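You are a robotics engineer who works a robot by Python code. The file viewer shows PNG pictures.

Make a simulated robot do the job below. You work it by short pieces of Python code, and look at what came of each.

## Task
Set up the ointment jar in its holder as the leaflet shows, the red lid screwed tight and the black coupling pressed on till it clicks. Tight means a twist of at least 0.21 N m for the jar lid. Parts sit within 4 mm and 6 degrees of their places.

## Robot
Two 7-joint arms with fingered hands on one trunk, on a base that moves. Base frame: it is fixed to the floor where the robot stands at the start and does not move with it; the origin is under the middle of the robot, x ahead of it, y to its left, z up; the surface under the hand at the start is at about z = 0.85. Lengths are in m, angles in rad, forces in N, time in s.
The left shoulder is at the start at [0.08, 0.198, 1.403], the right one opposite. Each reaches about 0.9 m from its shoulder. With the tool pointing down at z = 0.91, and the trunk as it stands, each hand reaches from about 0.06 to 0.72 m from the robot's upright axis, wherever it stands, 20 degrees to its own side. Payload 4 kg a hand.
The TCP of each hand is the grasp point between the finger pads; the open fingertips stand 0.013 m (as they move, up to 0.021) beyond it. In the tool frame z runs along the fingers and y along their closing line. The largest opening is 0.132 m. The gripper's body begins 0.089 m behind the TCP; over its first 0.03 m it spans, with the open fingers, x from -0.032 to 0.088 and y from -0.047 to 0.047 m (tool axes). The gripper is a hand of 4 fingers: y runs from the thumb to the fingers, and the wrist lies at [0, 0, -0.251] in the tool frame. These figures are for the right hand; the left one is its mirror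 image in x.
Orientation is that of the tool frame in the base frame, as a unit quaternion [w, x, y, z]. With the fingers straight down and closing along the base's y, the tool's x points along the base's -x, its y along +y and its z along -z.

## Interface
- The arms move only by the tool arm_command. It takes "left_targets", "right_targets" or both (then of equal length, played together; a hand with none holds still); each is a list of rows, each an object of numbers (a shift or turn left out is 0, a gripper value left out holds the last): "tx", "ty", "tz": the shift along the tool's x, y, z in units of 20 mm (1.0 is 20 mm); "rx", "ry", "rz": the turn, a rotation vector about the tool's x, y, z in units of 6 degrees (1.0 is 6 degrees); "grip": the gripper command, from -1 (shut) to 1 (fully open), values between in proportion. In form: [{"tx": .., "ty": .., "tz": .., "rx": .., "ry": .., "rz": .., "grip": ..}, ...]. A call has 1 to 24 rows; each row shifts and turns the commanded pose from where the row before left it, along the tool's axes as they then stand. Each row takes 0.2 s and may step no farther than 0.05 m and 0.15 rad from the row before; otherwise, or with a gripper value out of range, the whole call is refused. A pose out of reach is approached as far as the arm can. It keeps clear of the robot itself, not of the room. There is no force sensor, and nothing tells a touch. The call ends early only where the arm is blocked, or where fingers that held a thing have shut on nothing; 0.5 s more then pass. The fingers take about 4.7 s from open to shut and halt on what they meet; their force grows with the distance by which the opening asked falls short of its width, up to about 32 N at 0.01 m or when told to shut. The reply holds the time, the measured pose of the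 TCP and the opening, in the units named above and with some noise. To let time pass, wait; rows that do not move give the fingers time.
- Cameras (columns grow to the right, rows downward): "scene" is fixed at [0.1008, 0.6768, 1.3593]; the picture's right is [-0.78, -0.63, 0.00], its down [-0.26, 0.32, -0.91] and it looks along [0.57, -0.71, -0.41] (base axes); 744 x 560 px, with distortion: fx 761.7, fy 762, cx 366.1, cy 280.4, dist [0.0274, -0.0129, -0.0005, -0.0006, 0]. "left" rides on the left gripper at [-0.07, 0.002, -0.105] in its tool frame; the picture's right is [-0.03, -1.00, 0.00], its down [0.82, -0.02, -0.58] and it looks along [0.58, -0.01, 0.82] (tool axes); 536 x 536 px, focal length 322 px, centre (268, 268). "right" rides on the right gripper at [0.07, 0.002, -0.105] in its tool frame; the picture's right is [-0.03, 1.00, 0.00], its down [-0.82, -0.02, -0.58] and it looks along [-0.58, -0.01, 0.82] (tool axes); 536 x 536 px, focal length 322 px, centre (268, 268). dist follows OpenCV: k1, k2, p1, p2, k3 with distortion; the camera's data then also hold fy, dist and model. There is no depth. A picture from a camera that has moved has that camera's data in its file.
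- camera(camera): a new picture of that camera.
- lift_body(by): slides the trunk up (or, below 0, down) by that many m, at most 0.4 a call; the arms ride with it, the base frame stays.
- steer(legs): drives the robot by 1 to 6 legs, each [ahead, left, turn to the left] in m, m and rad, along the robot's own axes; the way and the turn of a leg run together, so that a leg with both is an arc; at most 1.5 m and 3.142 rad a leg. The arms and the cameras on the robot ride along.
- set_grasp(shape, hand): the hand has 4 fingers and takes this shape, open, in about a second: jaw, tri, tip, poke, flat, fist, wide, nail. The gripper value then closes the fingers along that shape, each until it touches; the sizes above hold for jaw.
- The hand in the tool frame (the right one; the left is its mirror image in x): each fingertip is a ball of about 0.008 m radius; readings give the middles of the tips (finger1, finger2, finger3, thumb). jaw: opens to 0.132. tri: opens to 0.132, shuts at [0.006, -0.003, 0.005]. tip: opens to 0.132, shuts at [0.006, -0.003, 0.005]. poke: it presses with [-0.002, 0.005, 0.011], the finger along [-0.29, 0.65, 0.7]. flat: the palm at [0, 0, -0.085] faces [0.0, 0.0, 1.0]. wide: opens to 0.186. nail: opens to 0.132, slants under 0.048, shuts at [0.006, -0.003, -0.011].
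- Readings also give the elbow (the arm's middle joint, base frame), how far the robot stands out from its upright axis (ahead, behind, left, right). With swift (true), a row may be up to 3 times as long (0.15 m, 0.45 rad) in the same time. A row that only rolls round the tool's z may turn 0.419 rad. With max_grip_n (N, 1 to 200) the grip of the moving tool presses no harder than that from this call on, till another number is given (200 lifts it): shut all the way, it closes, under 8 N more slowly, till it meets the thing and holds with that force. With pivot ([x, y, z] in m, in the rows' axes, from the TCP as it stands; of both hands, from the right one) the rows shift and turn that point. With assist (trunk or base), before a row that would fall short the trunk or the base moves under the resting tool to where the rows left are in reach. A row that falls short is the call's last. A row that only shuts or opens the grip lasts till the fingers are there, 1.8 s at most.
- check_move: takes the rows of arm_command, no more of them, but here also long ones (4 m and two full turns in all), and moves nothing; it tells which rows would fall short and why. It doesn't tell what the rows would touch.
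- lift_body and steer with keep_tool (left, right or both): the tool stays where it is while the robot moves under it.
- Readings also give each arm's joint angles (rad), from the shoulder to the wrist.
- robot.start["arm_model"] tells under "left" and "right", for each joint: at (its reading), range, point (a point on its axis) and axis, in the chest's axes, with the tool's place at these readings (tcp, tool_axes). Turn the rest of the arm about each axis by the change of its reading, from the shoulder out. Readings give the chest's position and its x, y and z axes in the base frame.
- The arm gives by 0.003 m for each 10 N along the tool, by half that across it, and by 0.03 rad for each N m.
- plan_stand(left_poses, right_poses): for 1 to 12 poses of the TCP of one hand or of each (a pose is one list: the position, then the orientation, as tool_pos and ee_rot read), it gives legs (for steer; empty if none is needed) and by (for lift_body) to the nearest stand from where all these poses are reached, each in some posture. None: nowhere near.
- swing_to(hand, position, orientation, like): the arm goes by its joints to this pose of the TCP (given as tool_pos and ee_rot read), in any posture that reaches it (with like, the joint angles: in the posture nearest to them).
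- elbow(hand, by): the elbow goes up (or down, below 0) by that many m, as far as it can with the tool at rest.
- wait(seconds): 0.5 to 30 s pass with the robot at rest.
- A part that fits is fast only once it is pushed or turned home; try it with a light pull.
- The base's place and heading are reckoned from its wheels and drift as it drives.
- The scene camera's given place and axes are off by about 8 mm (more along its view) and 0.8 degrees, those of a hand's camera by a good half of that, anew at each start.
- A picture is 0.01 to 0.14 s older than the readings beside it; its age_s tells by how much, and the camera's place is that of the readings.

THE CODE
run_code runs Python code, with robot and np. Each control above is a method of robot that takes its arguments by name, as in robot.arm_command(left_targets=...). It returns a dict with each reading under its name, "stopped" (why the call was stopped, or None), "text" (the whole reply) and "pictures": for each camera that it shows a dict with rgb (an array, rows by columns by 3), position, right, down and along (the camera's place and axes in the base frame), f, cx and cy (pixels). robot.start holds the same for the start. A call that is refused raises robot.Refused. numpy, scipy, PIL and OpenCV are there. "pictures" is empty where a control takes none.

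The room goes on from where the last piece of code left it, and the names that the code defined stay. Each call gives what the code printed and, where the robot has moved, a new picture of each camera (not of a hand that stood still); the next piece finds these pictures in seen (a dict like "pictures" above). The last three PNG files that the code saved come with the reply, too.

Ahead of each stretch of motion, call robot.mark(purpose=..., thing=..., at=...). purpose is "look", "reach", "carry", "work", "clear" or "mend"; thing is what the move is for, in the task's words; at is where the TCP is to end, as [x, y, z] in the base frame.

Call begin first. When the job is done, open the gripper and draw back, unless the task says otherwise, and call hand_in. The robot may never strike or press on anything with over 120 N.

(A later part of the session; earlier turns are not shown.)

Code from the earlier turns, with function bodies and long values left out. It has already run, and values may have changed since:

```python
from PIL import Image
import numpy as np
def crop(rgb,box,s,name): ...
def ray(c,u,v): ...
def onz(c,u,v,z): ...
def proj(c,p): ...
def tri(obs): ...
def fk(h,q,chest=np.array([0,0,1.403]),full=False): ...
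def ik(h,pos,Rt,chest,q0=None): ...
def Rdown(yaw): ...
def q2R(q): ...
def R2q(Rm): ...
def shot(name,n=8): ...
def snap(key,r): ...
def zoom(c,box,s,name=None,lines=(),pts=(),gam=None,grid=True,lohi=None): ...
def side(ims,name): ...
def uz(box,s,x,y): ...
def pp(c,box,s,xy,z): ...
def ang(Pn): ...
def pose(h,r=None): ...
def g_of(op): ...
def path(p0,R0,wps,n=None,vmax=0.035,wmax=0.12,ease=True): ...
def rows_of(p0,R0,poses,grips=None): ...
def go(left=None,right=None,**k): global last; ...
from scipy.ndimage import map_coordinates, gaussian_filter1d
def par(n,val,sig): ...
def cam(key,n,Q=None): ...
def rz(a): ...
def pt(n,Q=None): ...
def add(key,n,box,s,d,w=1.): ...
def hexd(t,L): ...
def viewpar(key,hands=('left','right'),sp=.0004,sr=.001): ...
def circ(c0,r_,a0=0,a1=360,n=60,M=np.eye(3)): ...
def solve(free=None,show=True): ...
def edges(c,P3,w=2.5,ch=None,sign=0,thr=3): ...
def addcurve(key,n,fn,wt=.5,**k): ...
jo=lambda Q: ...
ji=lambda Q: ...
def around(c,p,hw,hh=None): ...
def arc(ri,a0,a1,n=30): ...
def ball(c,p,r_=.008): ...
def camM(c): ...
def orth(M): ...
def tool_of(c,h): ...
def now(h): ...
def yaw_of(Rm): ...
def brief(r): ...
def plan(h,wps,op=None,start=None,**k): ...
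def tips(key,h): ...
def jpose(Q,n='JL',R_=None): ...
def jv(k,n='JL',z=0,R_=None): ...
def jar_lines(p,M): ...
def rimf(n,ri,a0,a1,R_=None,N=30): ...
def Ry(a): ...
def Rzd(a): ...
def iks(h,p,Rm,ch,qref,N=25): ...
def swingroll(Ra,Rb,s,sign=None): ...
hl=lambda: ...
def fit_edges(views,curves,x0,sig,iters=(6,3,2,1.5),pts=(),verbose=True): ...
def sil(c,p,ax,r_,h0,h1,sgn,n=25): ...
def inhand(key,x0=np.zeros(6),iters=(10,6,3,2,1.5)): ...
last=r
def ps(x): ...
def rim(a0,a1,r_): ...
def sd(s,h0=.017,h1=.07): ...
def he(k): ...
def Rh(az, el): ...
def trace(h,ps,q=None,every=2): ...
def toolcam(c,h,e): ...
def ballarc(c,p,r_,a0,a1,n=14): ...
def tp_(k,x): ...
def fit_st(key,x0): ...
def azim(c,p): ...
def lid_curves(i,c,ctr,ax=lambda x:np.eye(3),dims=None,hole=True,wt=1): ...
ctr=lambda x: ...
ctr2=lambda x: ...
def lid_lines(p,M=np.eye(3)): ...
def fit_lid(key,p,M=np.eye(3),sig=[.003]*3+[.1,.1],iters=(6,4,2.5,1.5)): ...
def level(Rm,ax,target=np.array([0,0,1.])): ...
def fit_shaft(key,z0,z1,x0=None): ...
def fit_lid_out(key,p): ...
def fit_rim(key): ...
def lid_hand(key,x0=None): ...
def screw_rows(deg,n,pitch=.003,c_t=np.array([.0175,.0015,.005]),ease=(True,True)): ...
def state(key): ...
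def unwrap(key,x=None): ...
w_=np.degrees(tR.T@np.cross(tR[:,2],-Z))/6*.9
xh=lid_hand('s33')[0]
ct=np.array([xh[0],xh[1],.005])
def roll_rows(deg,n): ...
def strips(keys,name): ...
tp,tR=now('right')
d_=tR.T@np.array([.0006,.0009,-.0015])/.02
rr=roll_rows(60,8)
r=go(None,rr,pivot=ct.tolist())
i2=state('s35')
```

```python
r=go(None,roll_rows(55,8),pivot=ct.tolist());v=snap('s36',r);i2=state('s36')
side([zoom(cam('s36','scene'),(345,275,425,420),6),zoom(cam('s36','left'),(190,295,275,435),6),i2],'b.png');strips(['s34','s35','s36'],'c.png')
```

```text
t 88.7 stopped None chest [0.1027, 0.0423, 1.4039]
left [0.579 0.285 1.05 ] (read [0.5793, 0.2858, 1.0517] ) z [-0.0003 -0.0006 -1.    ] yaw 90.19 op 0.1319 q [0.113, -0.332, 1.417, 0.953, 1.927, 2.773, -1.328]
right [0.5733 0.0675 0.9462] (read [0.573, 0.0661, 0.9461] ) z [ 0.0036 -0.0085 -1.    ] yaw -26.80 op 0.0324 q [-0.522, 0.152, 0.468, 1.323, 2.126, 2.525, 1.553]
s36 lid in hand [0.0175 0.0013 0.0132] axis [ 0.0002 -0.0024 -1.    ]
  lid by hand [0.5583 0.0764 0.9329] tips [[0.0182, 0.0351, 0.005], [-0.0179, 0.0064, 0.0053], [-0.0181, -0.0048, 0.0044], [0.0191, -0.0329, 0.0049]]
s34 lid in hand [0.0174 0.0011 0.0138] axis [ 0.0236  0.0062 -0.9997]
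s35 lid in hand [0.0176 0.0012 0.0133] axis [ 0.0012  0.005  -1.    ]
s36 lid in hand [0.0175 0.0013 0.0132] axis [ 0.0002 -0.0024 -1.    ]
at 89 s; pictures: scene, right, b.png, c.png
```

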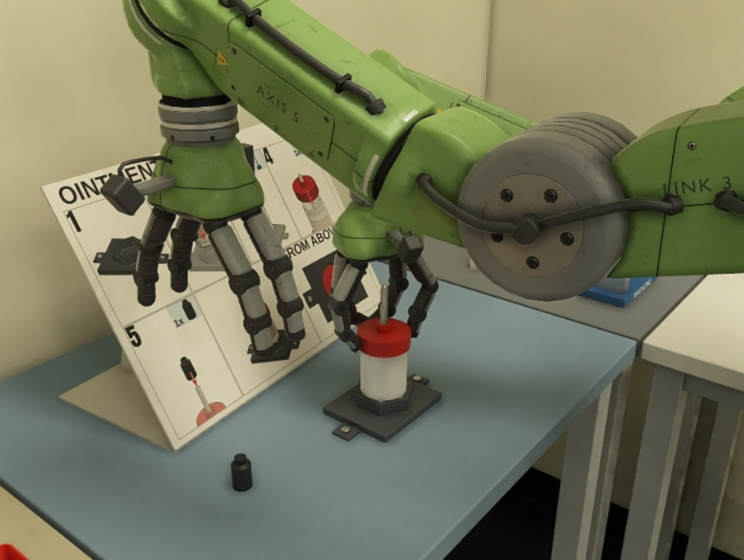

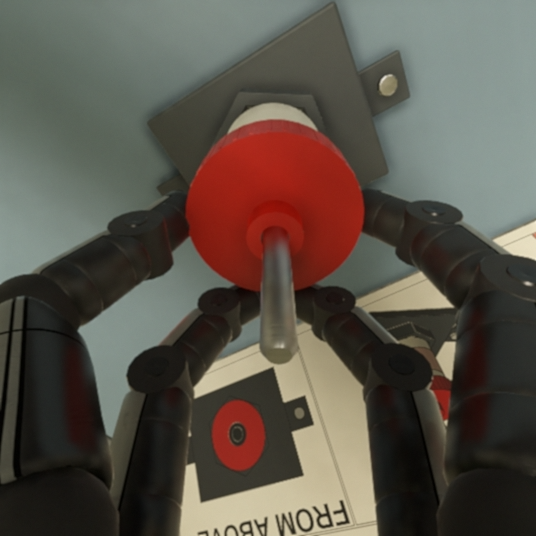

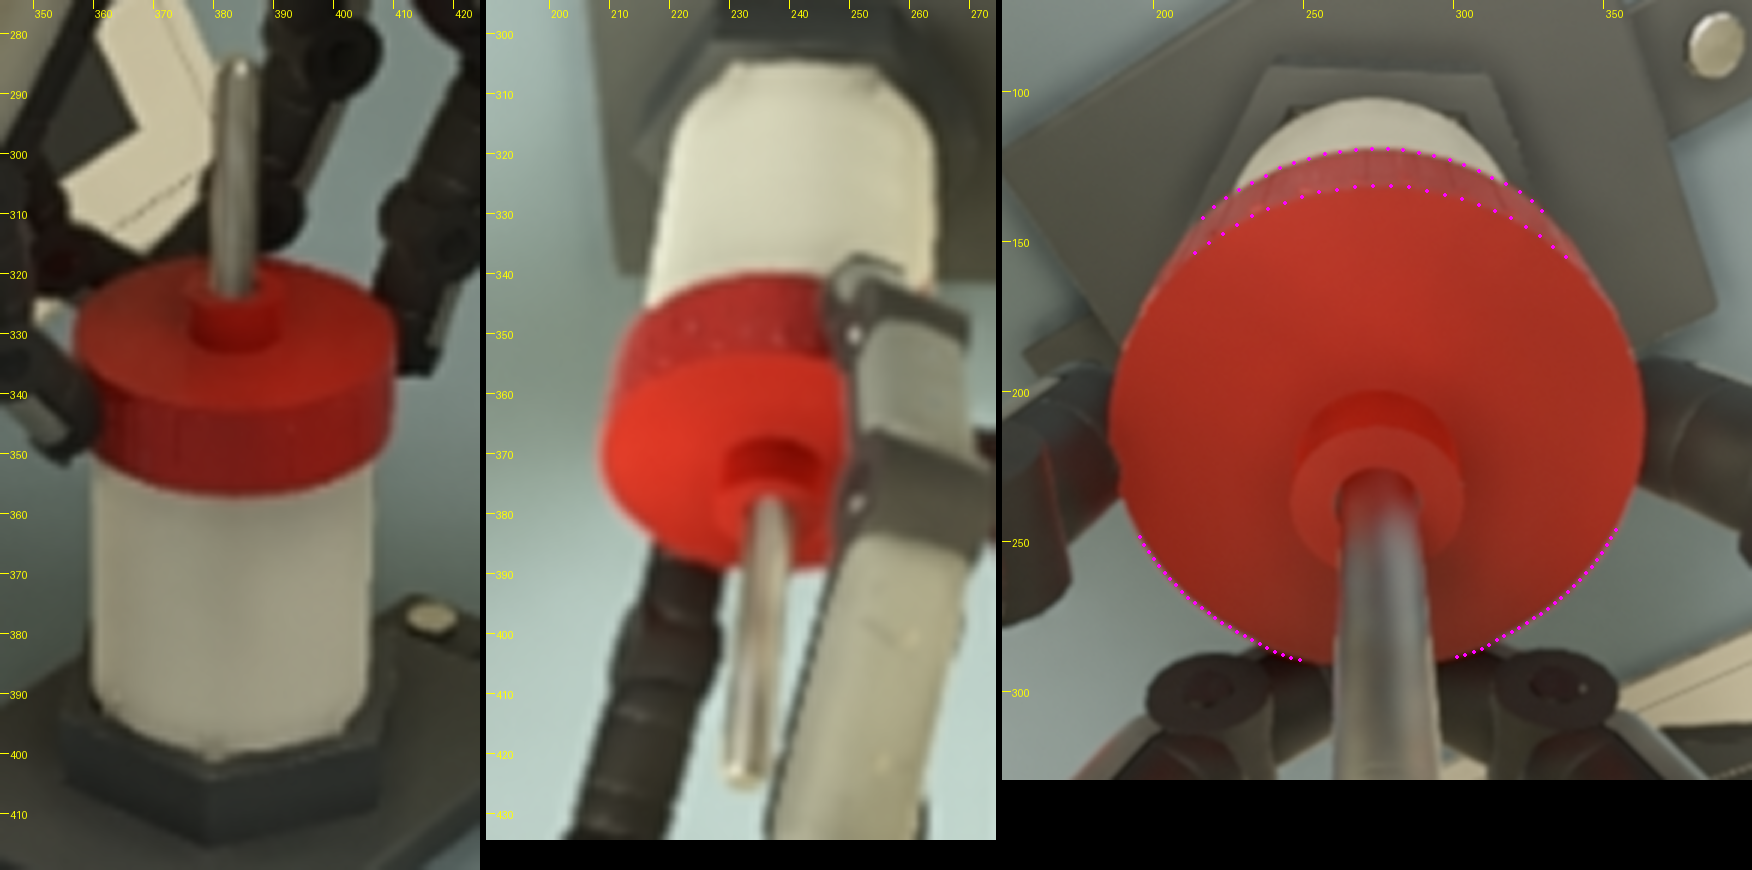

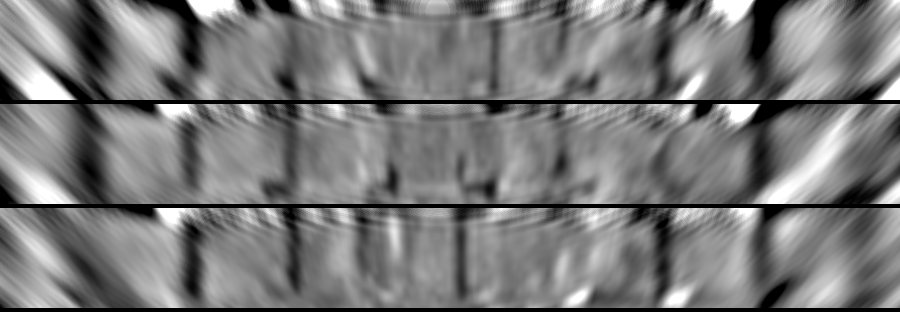

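```python
r=go(None,roll_rows(75,10),pivot=ct.tolist());v=snap('s37',r);i2=state('s37');print([l for l in last['text'].split('\n') if 'allow' in l])
side([zoom(cam('s37','scene'),(345,275,425,420),6),zoom(cam('s37','left'),(190,295,275,435),6),i2],'b.png');strips(['s35','s36','s37'],'c.png')
```

```text
t 91.1 stopped None chest [0.1028, 0.0411, 1.4048]
left [0.5788 0.2847 1.0502] (read [0.579, 0.2854, 1.0518] ) z [-0.0001 -0.0003 -1.    ] yaw 90.19 op 0.1319 q [0.113, -0.33, 1.415, 0.953, 1.927, 2.773, -1.328]
right [0.5522 0.0578 0.9447] (read [0.5525, 0.0578, 0.9454] ) z [ 0.0031 -0.0024 -1.    ] yaw -102.22 op 0.0324 q [-0.524, 0.164, 0.297, 1.538, 2.032, 2.651, 2.772]
s37 lid in hand [0.0175 0.0012 0.0131] axis [ 0.0069  0.0007 -1.    ]
  lid by hand [0.5571 0.0746 0.9315] tips [[0.0182, 0.0351, 0.005], [-0.0179, 0.0064, 0.0053], [-0.0181, -0.0048, 0.0044], [0.0191, -0.0329, 0.0049]]
["right joints allow a turn about the tool's z of: [0.349, -6.109]"]
s35 lid in hand [0.0176 0.0012 0.0133] axis [ 0.0012  0.005  -1.    ]
s36 lid in hand [0.0175 0.0013 0.0132] axis [ 0.0002 -0.0024 -1.    ]
s37 lid in hand [0.0175 0.0012 0.0131] axis [ 0.0069  0.0007 -1.    ]
at 91 s; pictures: scene, right, b.png, c.png
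```

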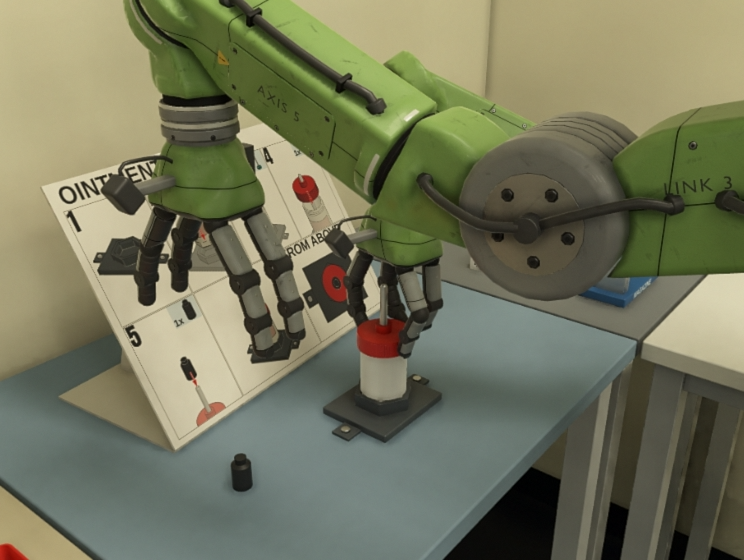

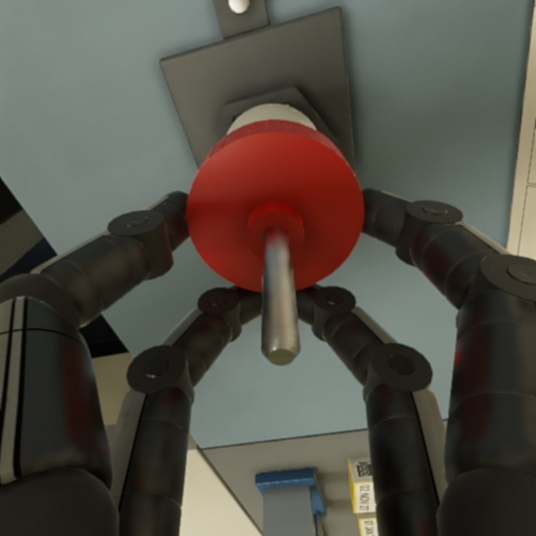

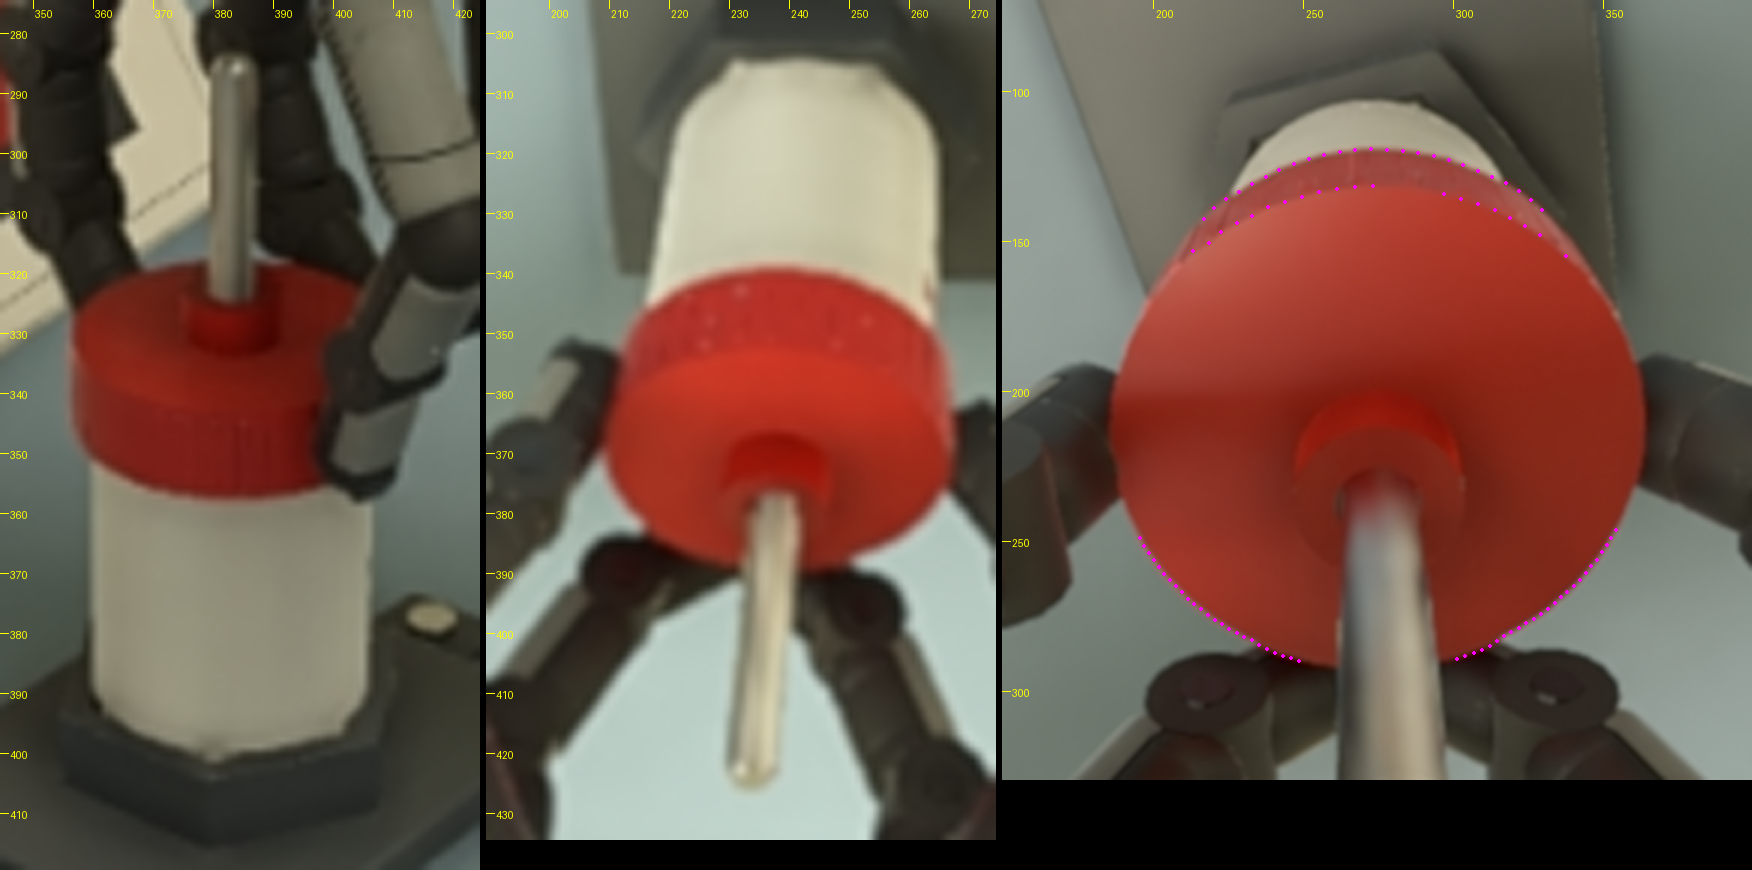

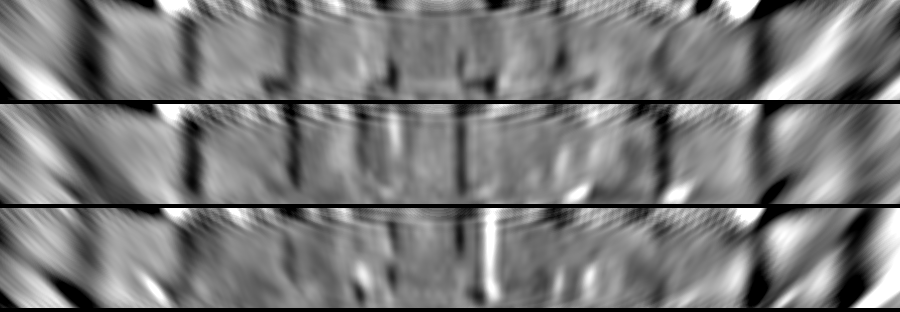

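```python
rr=[{'grip':g_of(.075)},{'rz':-1.2,'tz':-.05}]+[{'rz':-2.4}]*13+[{'rz':-1.2}]
r=go(None,rr,pivot=ct.tolist(),swift=True);v=snap('s38',r);i2=state('s38')
```

```text
t 95.7 stopped None chest [0.1031, 0.0416, 1.4047]
left [0.5789 0.285  1.0501] (read [0.5791, 0.2858, 1.0517] ) z [-0.0003 -0.0006 -1.    ] yaw 90.19 op 0.1319 q [0.113, -0.33, 1.417, 0.953, 1.927, 2.773, -1.328]
right [0.5575 0.0942 0.9459] (read [0.5567, 0.094, 0.9462] ) z [ 0.0053 -0.0066 -1.    ] yaw 99.73 op 0.076 q [-0.592, 0.023, 0.75, 1.101, 2.229, 2.391, -0.485]
s38 lid in hand [0.0172 0.0019 0.0138] axis [ 0.0031 -0.0024 -1.    ]
  lid by hand [0.5587 0.0768 0.9322] tips [[0.0179, 0.0458, 0.0044], [-0.0181, 0.0446, 0.0043], [-0.0188, -0.0451, 0.0048], [0.0191, -0.0464, 0.0054]]
at 96 s; pictures: scene, right
```

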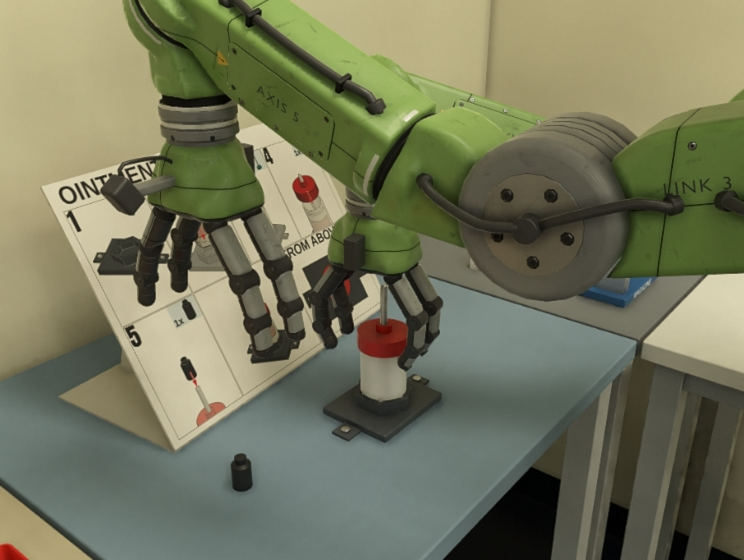

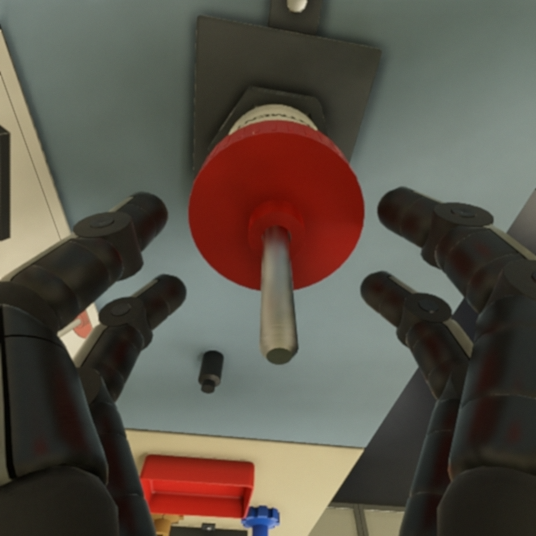

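```python
r=go(None,[{'tx':-.03,'ty':.03,'grip':g_of(.07)},{'grip':-1}]);v=snap('s39',r);state('s39')
xh=lid_hand('s39')[0];ct=np.array([xh[0],xh[1],.005])
rr=roll_rows(75,10);rr[0]['tz']+=.05
r=go(None,rr,pivot=ct.tolist());v=snap('s40',r);i2=state('s40')
side([zoom(cam('s40','scene'),(345,275,425,420),6),zoom(cam('s40','left'),(190,295,275,435),6),i2],'b.png');strips(['s39','s40'],'c.png')
```

```text
t 99.9 stopped None chest [0.1045, 0.042, 1.404]
left [0.5793 0.2852 1.05  ] (read [0.5795, 0.2859, 1.0515] ) z [-0.0006 -0.0008 -1.    ] yaw 90.19 op 0.1319 q [0.113, -0.332, 1.417, 0.953, 1.927, 2.773, -1.328]
right [0.5554 0.0949 0.9441] (read [0.5548, 0.0951, 0.9455] ) z [ 0.0023 -0.0089 -1.    ] yaw 99.65 op 0.0336 q [-0.593, 0.017, 0.752, 1.107, 2.227, 2.393, -0.483]
s39 lid in hand [0.0177 0.0008 0.0127] axis [ 0.0109 -0.0035 -0.9999]
  lid by hand [0.5576 0.0772 0.9315] tips [[0.017, 0.0341, 0.0053], [-0.0186, 0.0073, 0.0035], [-0.0187, -0.0029, 0.0046], [0.0191, -0.0341, 0.0051]]
s39 lid in hand [0.0177 0.0008 0.0127] axis [ 0.0109 -0.0035 -0.9999]
t 102.3 stopped None chest [0.1044, 0.042, 1.404]
left [0.5791 0.2851 1.05  ] (read [0.5794, 0.2859, 1.0516] ) z [-0.0004 -0.0006 -1.    ] yaw 90.19 op 0.1319 q [0.113, -0.332, 1.417, 0.953, 1.927, 2.773, -1.328]
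right [0.5745 0.084  0.9446] (read [0.5735, 0.082, 0.9442] ) z [ 0.002  -0.0059 -1.    ] yaw 24.60 op 0.0336 q [-0.552, 0.15, 0.531, 1.229, 2.176, 2.463, 0.735]
s40 lid in hand [0.0178 0.0006 0.0123] axis [ 0.0132  0.0004 -0.9999]
  lid by hand [0.5581 0.0771 0.9322] tips [[0.017, 0.0341, 0.0053], [-0.0186, 0.0073, 0.0035], [-0.0187, -0.0029, 0.0046], [0.0191, -0.0341, 0.0051]]
s39 lid in hand [0.0177 0.0008 0.0127] axis [ 0.0109 -0.0035 -0.9999]
s40 lid in hand [0.0178 0.0006 0.0123] axis [ 0.0132  0.0004 -0.9999]
at 102 s; pictures: scene, right, b.png, c.png
```

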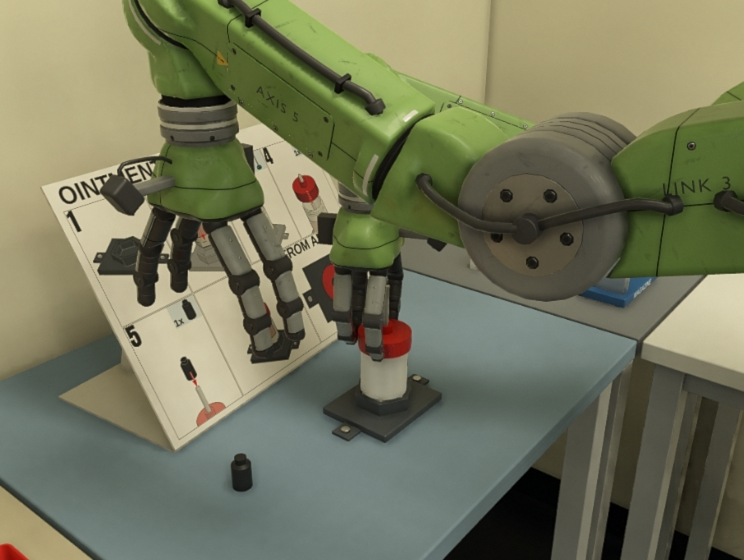

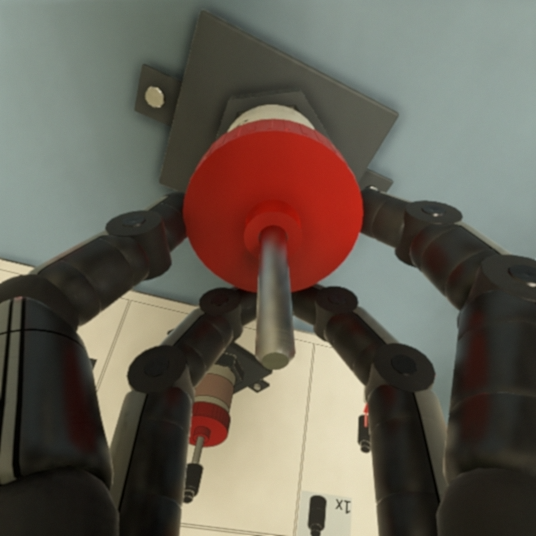

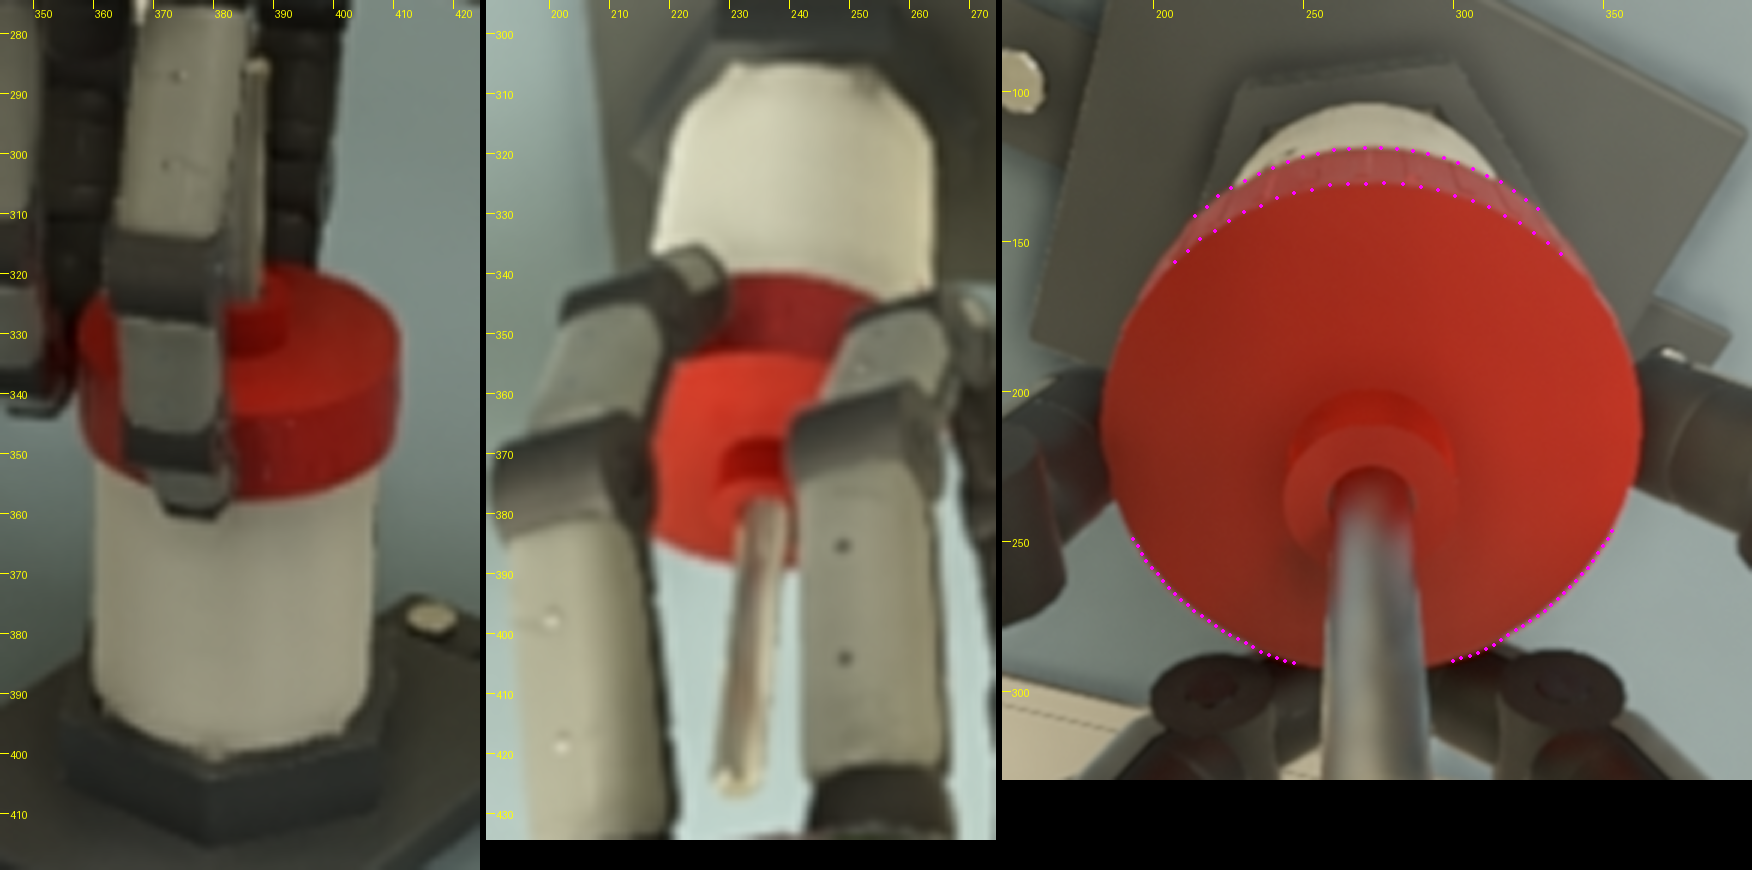

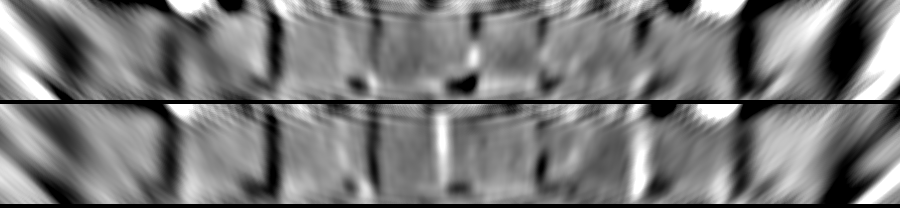

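```python
r=go(None,roll_rows(65,9),pivot=ct.tolist());v=snap('s41',r);i2=state('s41')
side([zoom(cam('s41','scene'),(345,275,425,420),6),zoom(cam('s41','left'),(190,295,275,435),6),i2],'b.png');strips(['s39','s40','s41'],'c.png')
```

```text
t 104.6 stopped None chest [0.1047, 0.0419, 1.404]
left [0.5795 0.285  1.0498] (read [0.5797, 0.2858, 1.0515] ) z [-0.0007 -0.0006 -1.    ] yaw 90.19 op 0.1319 q [0.113, -0.332, 1.417, 0.953, 1.927, 2.773, -1.328]
right [0.5701 0.064  0.9442] (read [0.5697, 0.0634, 0.9437] ) z [ 0.0008 -0.007  -1.    ] yaw -40.14 op 0.0336 q [-0.518, 0.173, 0.391, 1.393, 2.105, 2.557, 1.761]
s41 lid in hand [0.0176 0.0009 0.0121] axis [ 0.0096 -0.0113 -0.9999]
  lid by hand [0.5572 0.0759 0.932 ] tips [[0.017, 0.0341, 0.0053], [-0.0186, 0.0073, 0.0035], [-0.0187, -0.0029, 0.0046], [0.0183, -0.0331, 0.0048]]
s39 lid in hand [0.0177 0.0008 0.0127] axis [ 0.0109 -0.0035 -0.9999]
s40 lid in hand [0.0178 0.0006 0.0123] axis [ 0.0132  0.0004 -0.9999]
s41 lid in hand [0.0176 0.0009 0.0121] axis [ 0.0096 -0.0113 -0.9999]
at 105 s; pictures: scene, right, b.png, c.png
```

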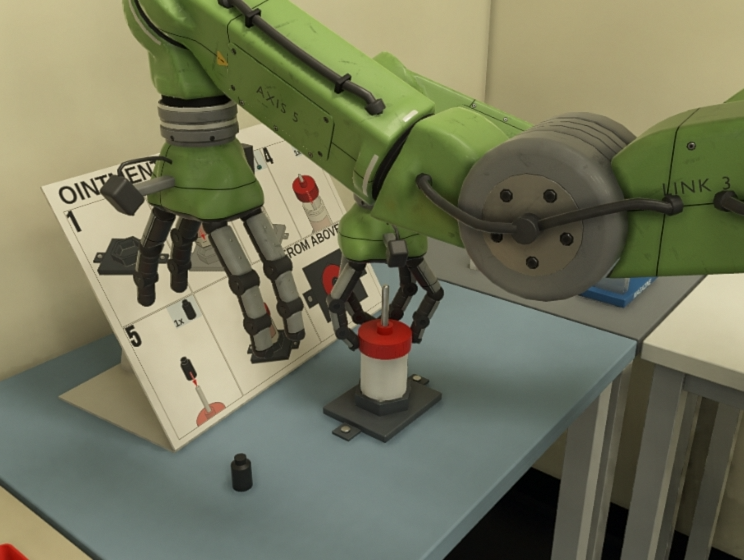

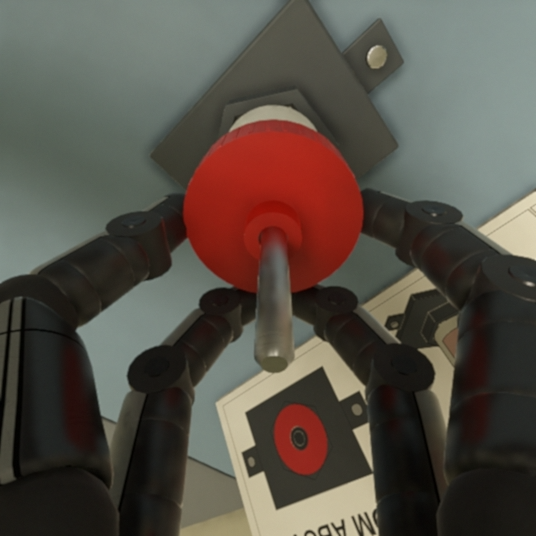

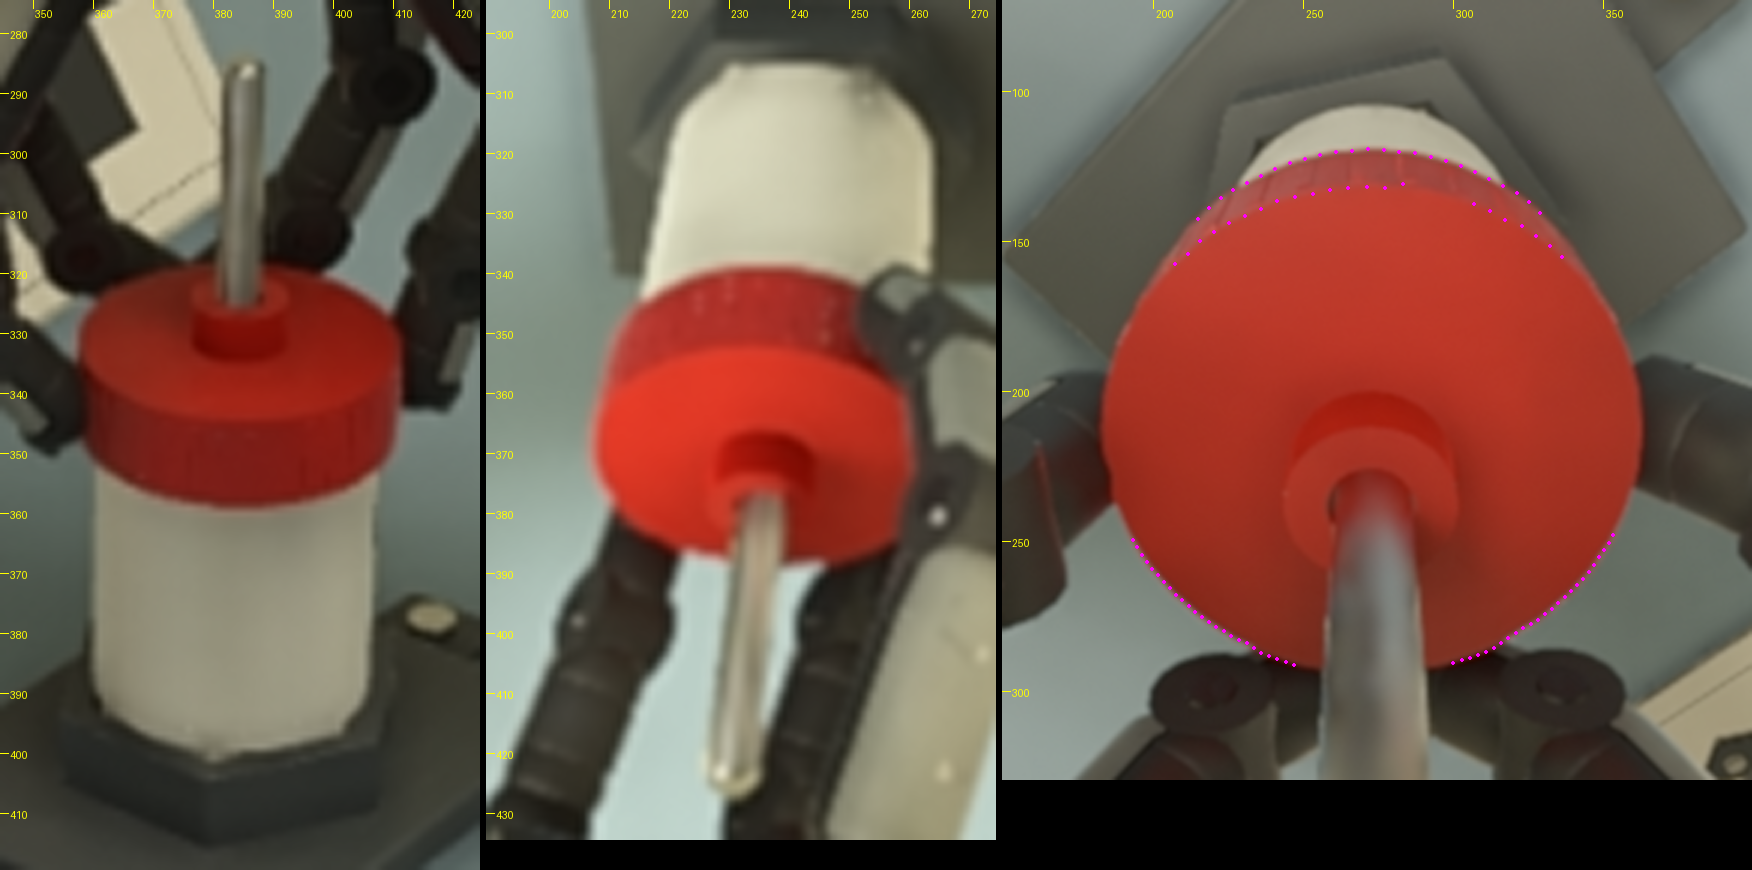

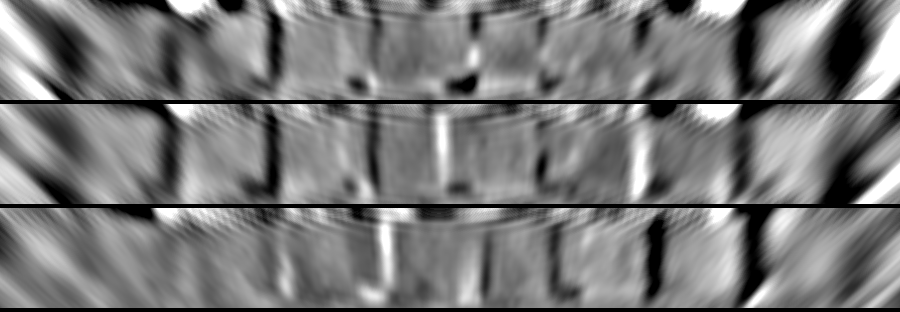

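```python
r=go(None,roll_rows(24,5),pivot=ct.tolist());v=snap('s42',r);i2=state('s42')
side([zoom(cam('s42','scene'),(345,275,425,420),6),zoom(cam('s42','left'),(190,295,275,435),6),i2],'b.png');strips(['s40','s41','s42'],'c.png')
```

```text
t 105.8 stopped None chest [0.1044, 0.0422, 1.404]
left [0.579  0.2853 1.05  ] (read [0.5793, 0.2861, 1.0516] ) z [-0.0004 -0.0009 -1.    ] yaw 90.20 op 0.1319 q [0.113, -0.332, 1.417, 0.953, 1.927, 2.773, -1.328]
right [0.5649 0.0612 0.9435] (read [0.5634, 0.0597, 0.9444] ) z [ 0.0002 -0.0064 -1.    ] yaw -62.82 op 0.0336 q [-0.517, 0.175, 0.346, 1.452, 2.072, 2.599, 2.121]
s42 lid in hand [0.017  0.0009 0.0124] axis [ 0.014  -0.0147 -0.9998]
  lid by hand [0.558  0.0767 0.931 ] tips [[0.0184, 0.0354, 0.0051], [-0.0186, 0.0073, 0.0035], [-0.0187, -0.0029, 0.0046], [0.0178, -0.0344, 0.0055]]
s40 lid in hand [0.0178 0.0006 0.0123] axis [ 0.0132  0.0004 -0.9999]
s41 lid in hand [0.0176 0.0009 0.0121] axis [ 0.0096 -0.0113 -0.9999]
s42 lid in hand [0.017  0.0009 0.0124] axis [ 0.014  -0.0147 -0.9998]
at 106 s; pictures: scene, right, b.png, c.png
```

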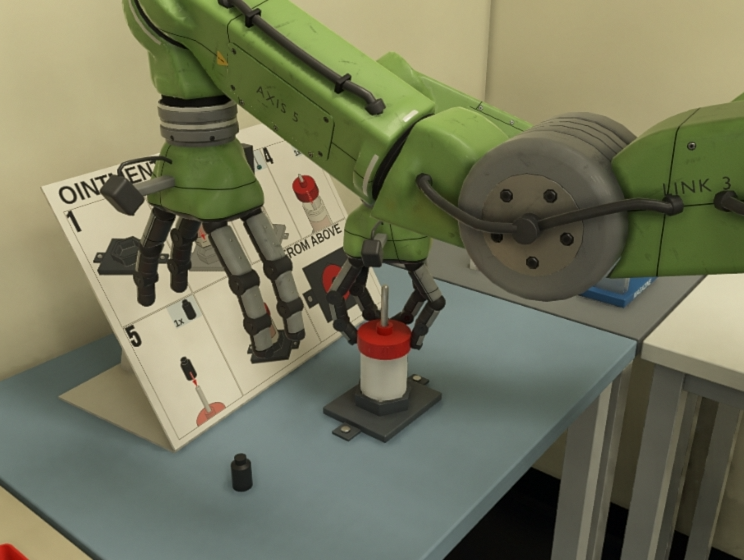

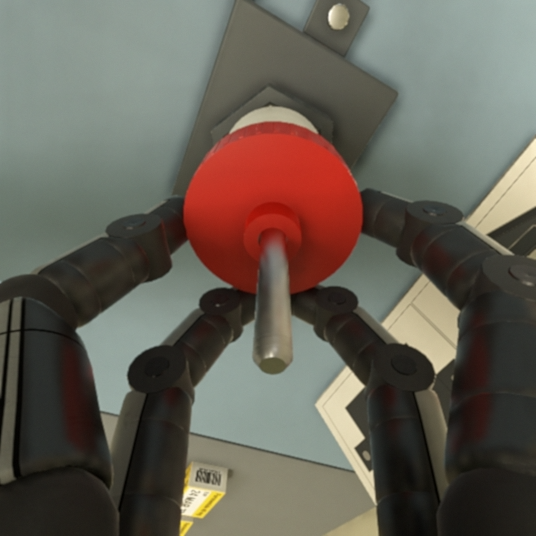

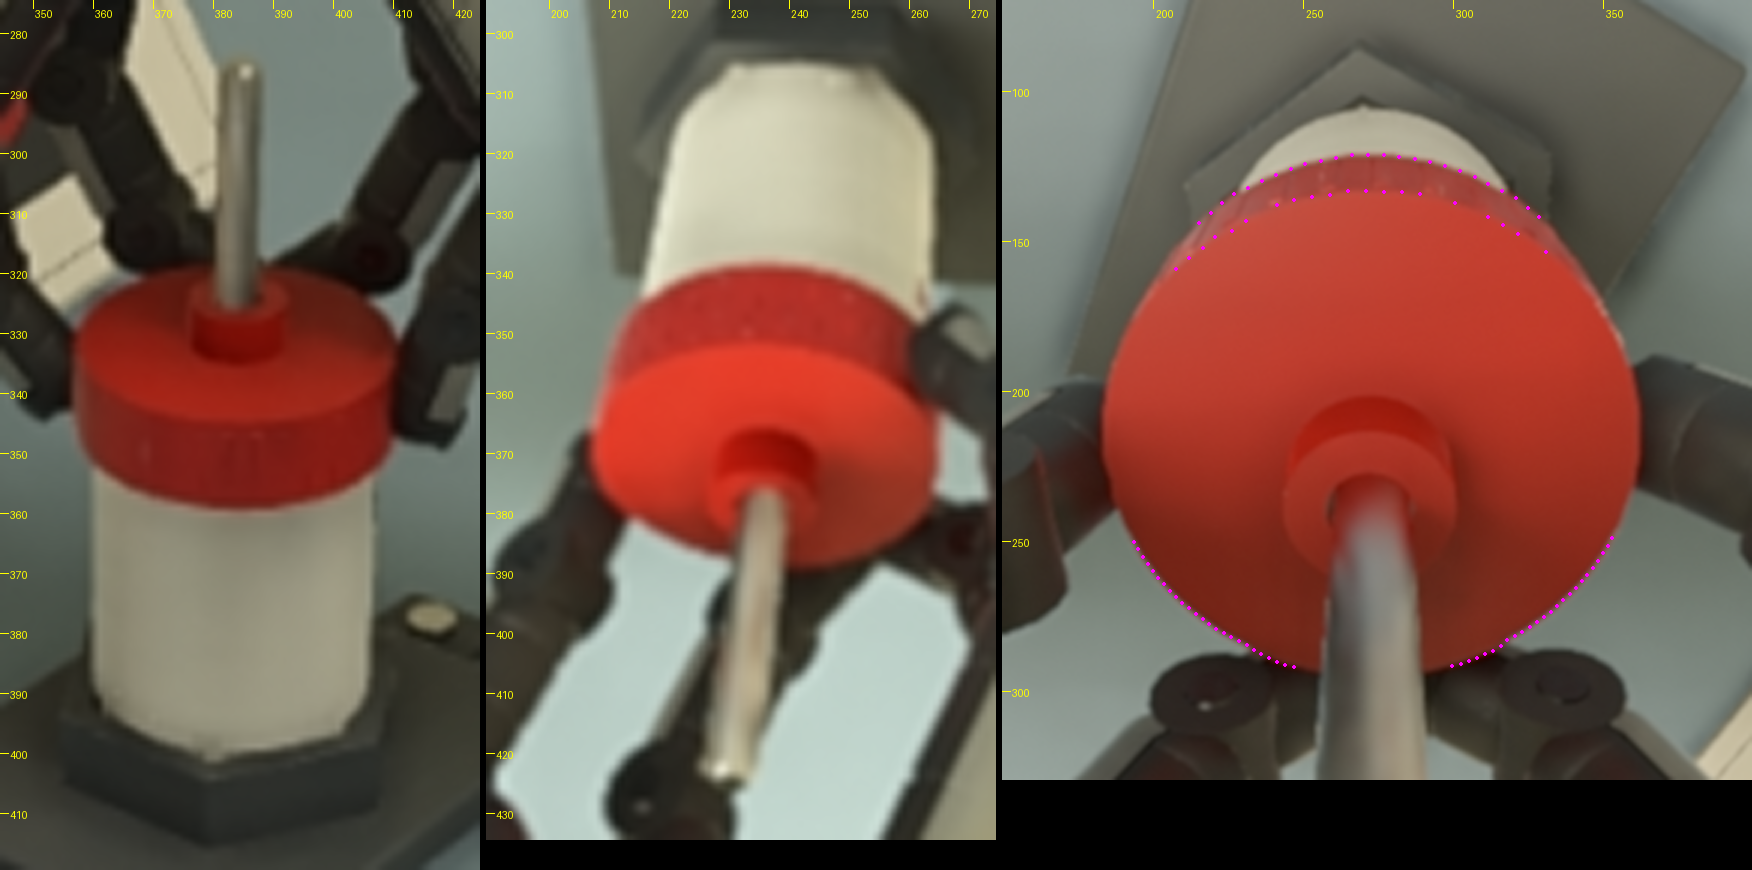

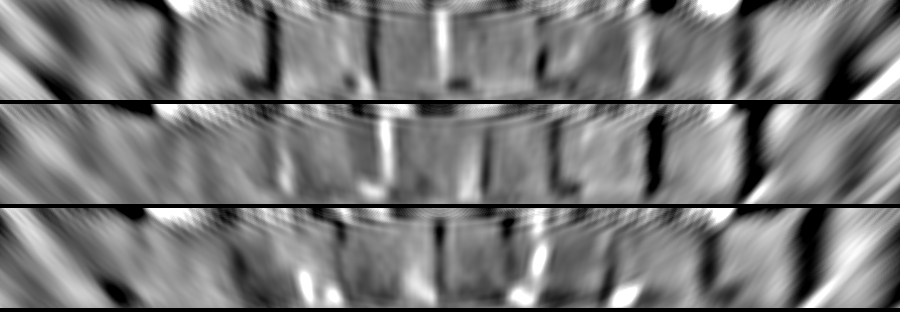

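```python
r=go(None,[{'rz':.6},{'rz':.6}],pivot=ct.tolist());v=snap('s43',r);i2=state('s43')
side([zoom(cam('s42','scene'),(350,310,420,410),8),zoom(cam('s43','scene'),(350,310,420,410),8)],'b.png');strips(['s41','s42','s43'],'c.png')
# coupling
cs=cam('s43','scene');cl=cam('s43','left');cr=cam('s38','right')
side([zoom(cs,(220,445,265,500),12),zoom(cl,(245,128,290,183),12,gam=.7),zoom(cr,(190,345,235,400),12,gam=.7)],'a.png')
```

```text
t 106.7 stopped None chest [0.1032, 0.0413, 1.4038]
left [0.5786 0.2838 1.052 ] (read [0.5799, 0.2838, 1.0515] ) z [ 0.      0.0019 -1.    ] yaw 90.05 op 0.1319 q [0.113, -0.333, 1.419, 0.955, 1.927, 2.775, -1.328]
right [0.5629 0.0573 0.9436] (read [0.5632, 0.0564, 0.9448] ) z [ 0.0003 -0.0117 -0.9999] yaw -70.36 op 0.0337 q [-0.518, 0.171, 0.333, 1.473, 2.053, 2.615, 2.236]
s43 lid in hand [0.0186 0.0015 0.0144] axis [-0.0831 -0.0107 -0.9965]
  lid by hand [0.5581 0.0751 0.929 ] tips [[0.0184, 0.0354, 0.0051], [-0.0186, 0.0073, 0.0035], [-0.0187, -0.0029, 0.0046], [0.0169, -0.0324, 0.0055]]
s41 lid in hand [0.0176 0.0009 0.0121] axis [ 0.0096 -0.0113 -0.9999]
s42 lid in hand [0.017  0.0009 0.0124] axis [ 0.014  -0.0147 -0.9998]
s43 lid in hand [0.0186 0.0015 0.0144] axis [-0.0831 -0.0107 -0.9965]
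at 107 s; pictures: scene, right, b.png, c.png, a.png
```

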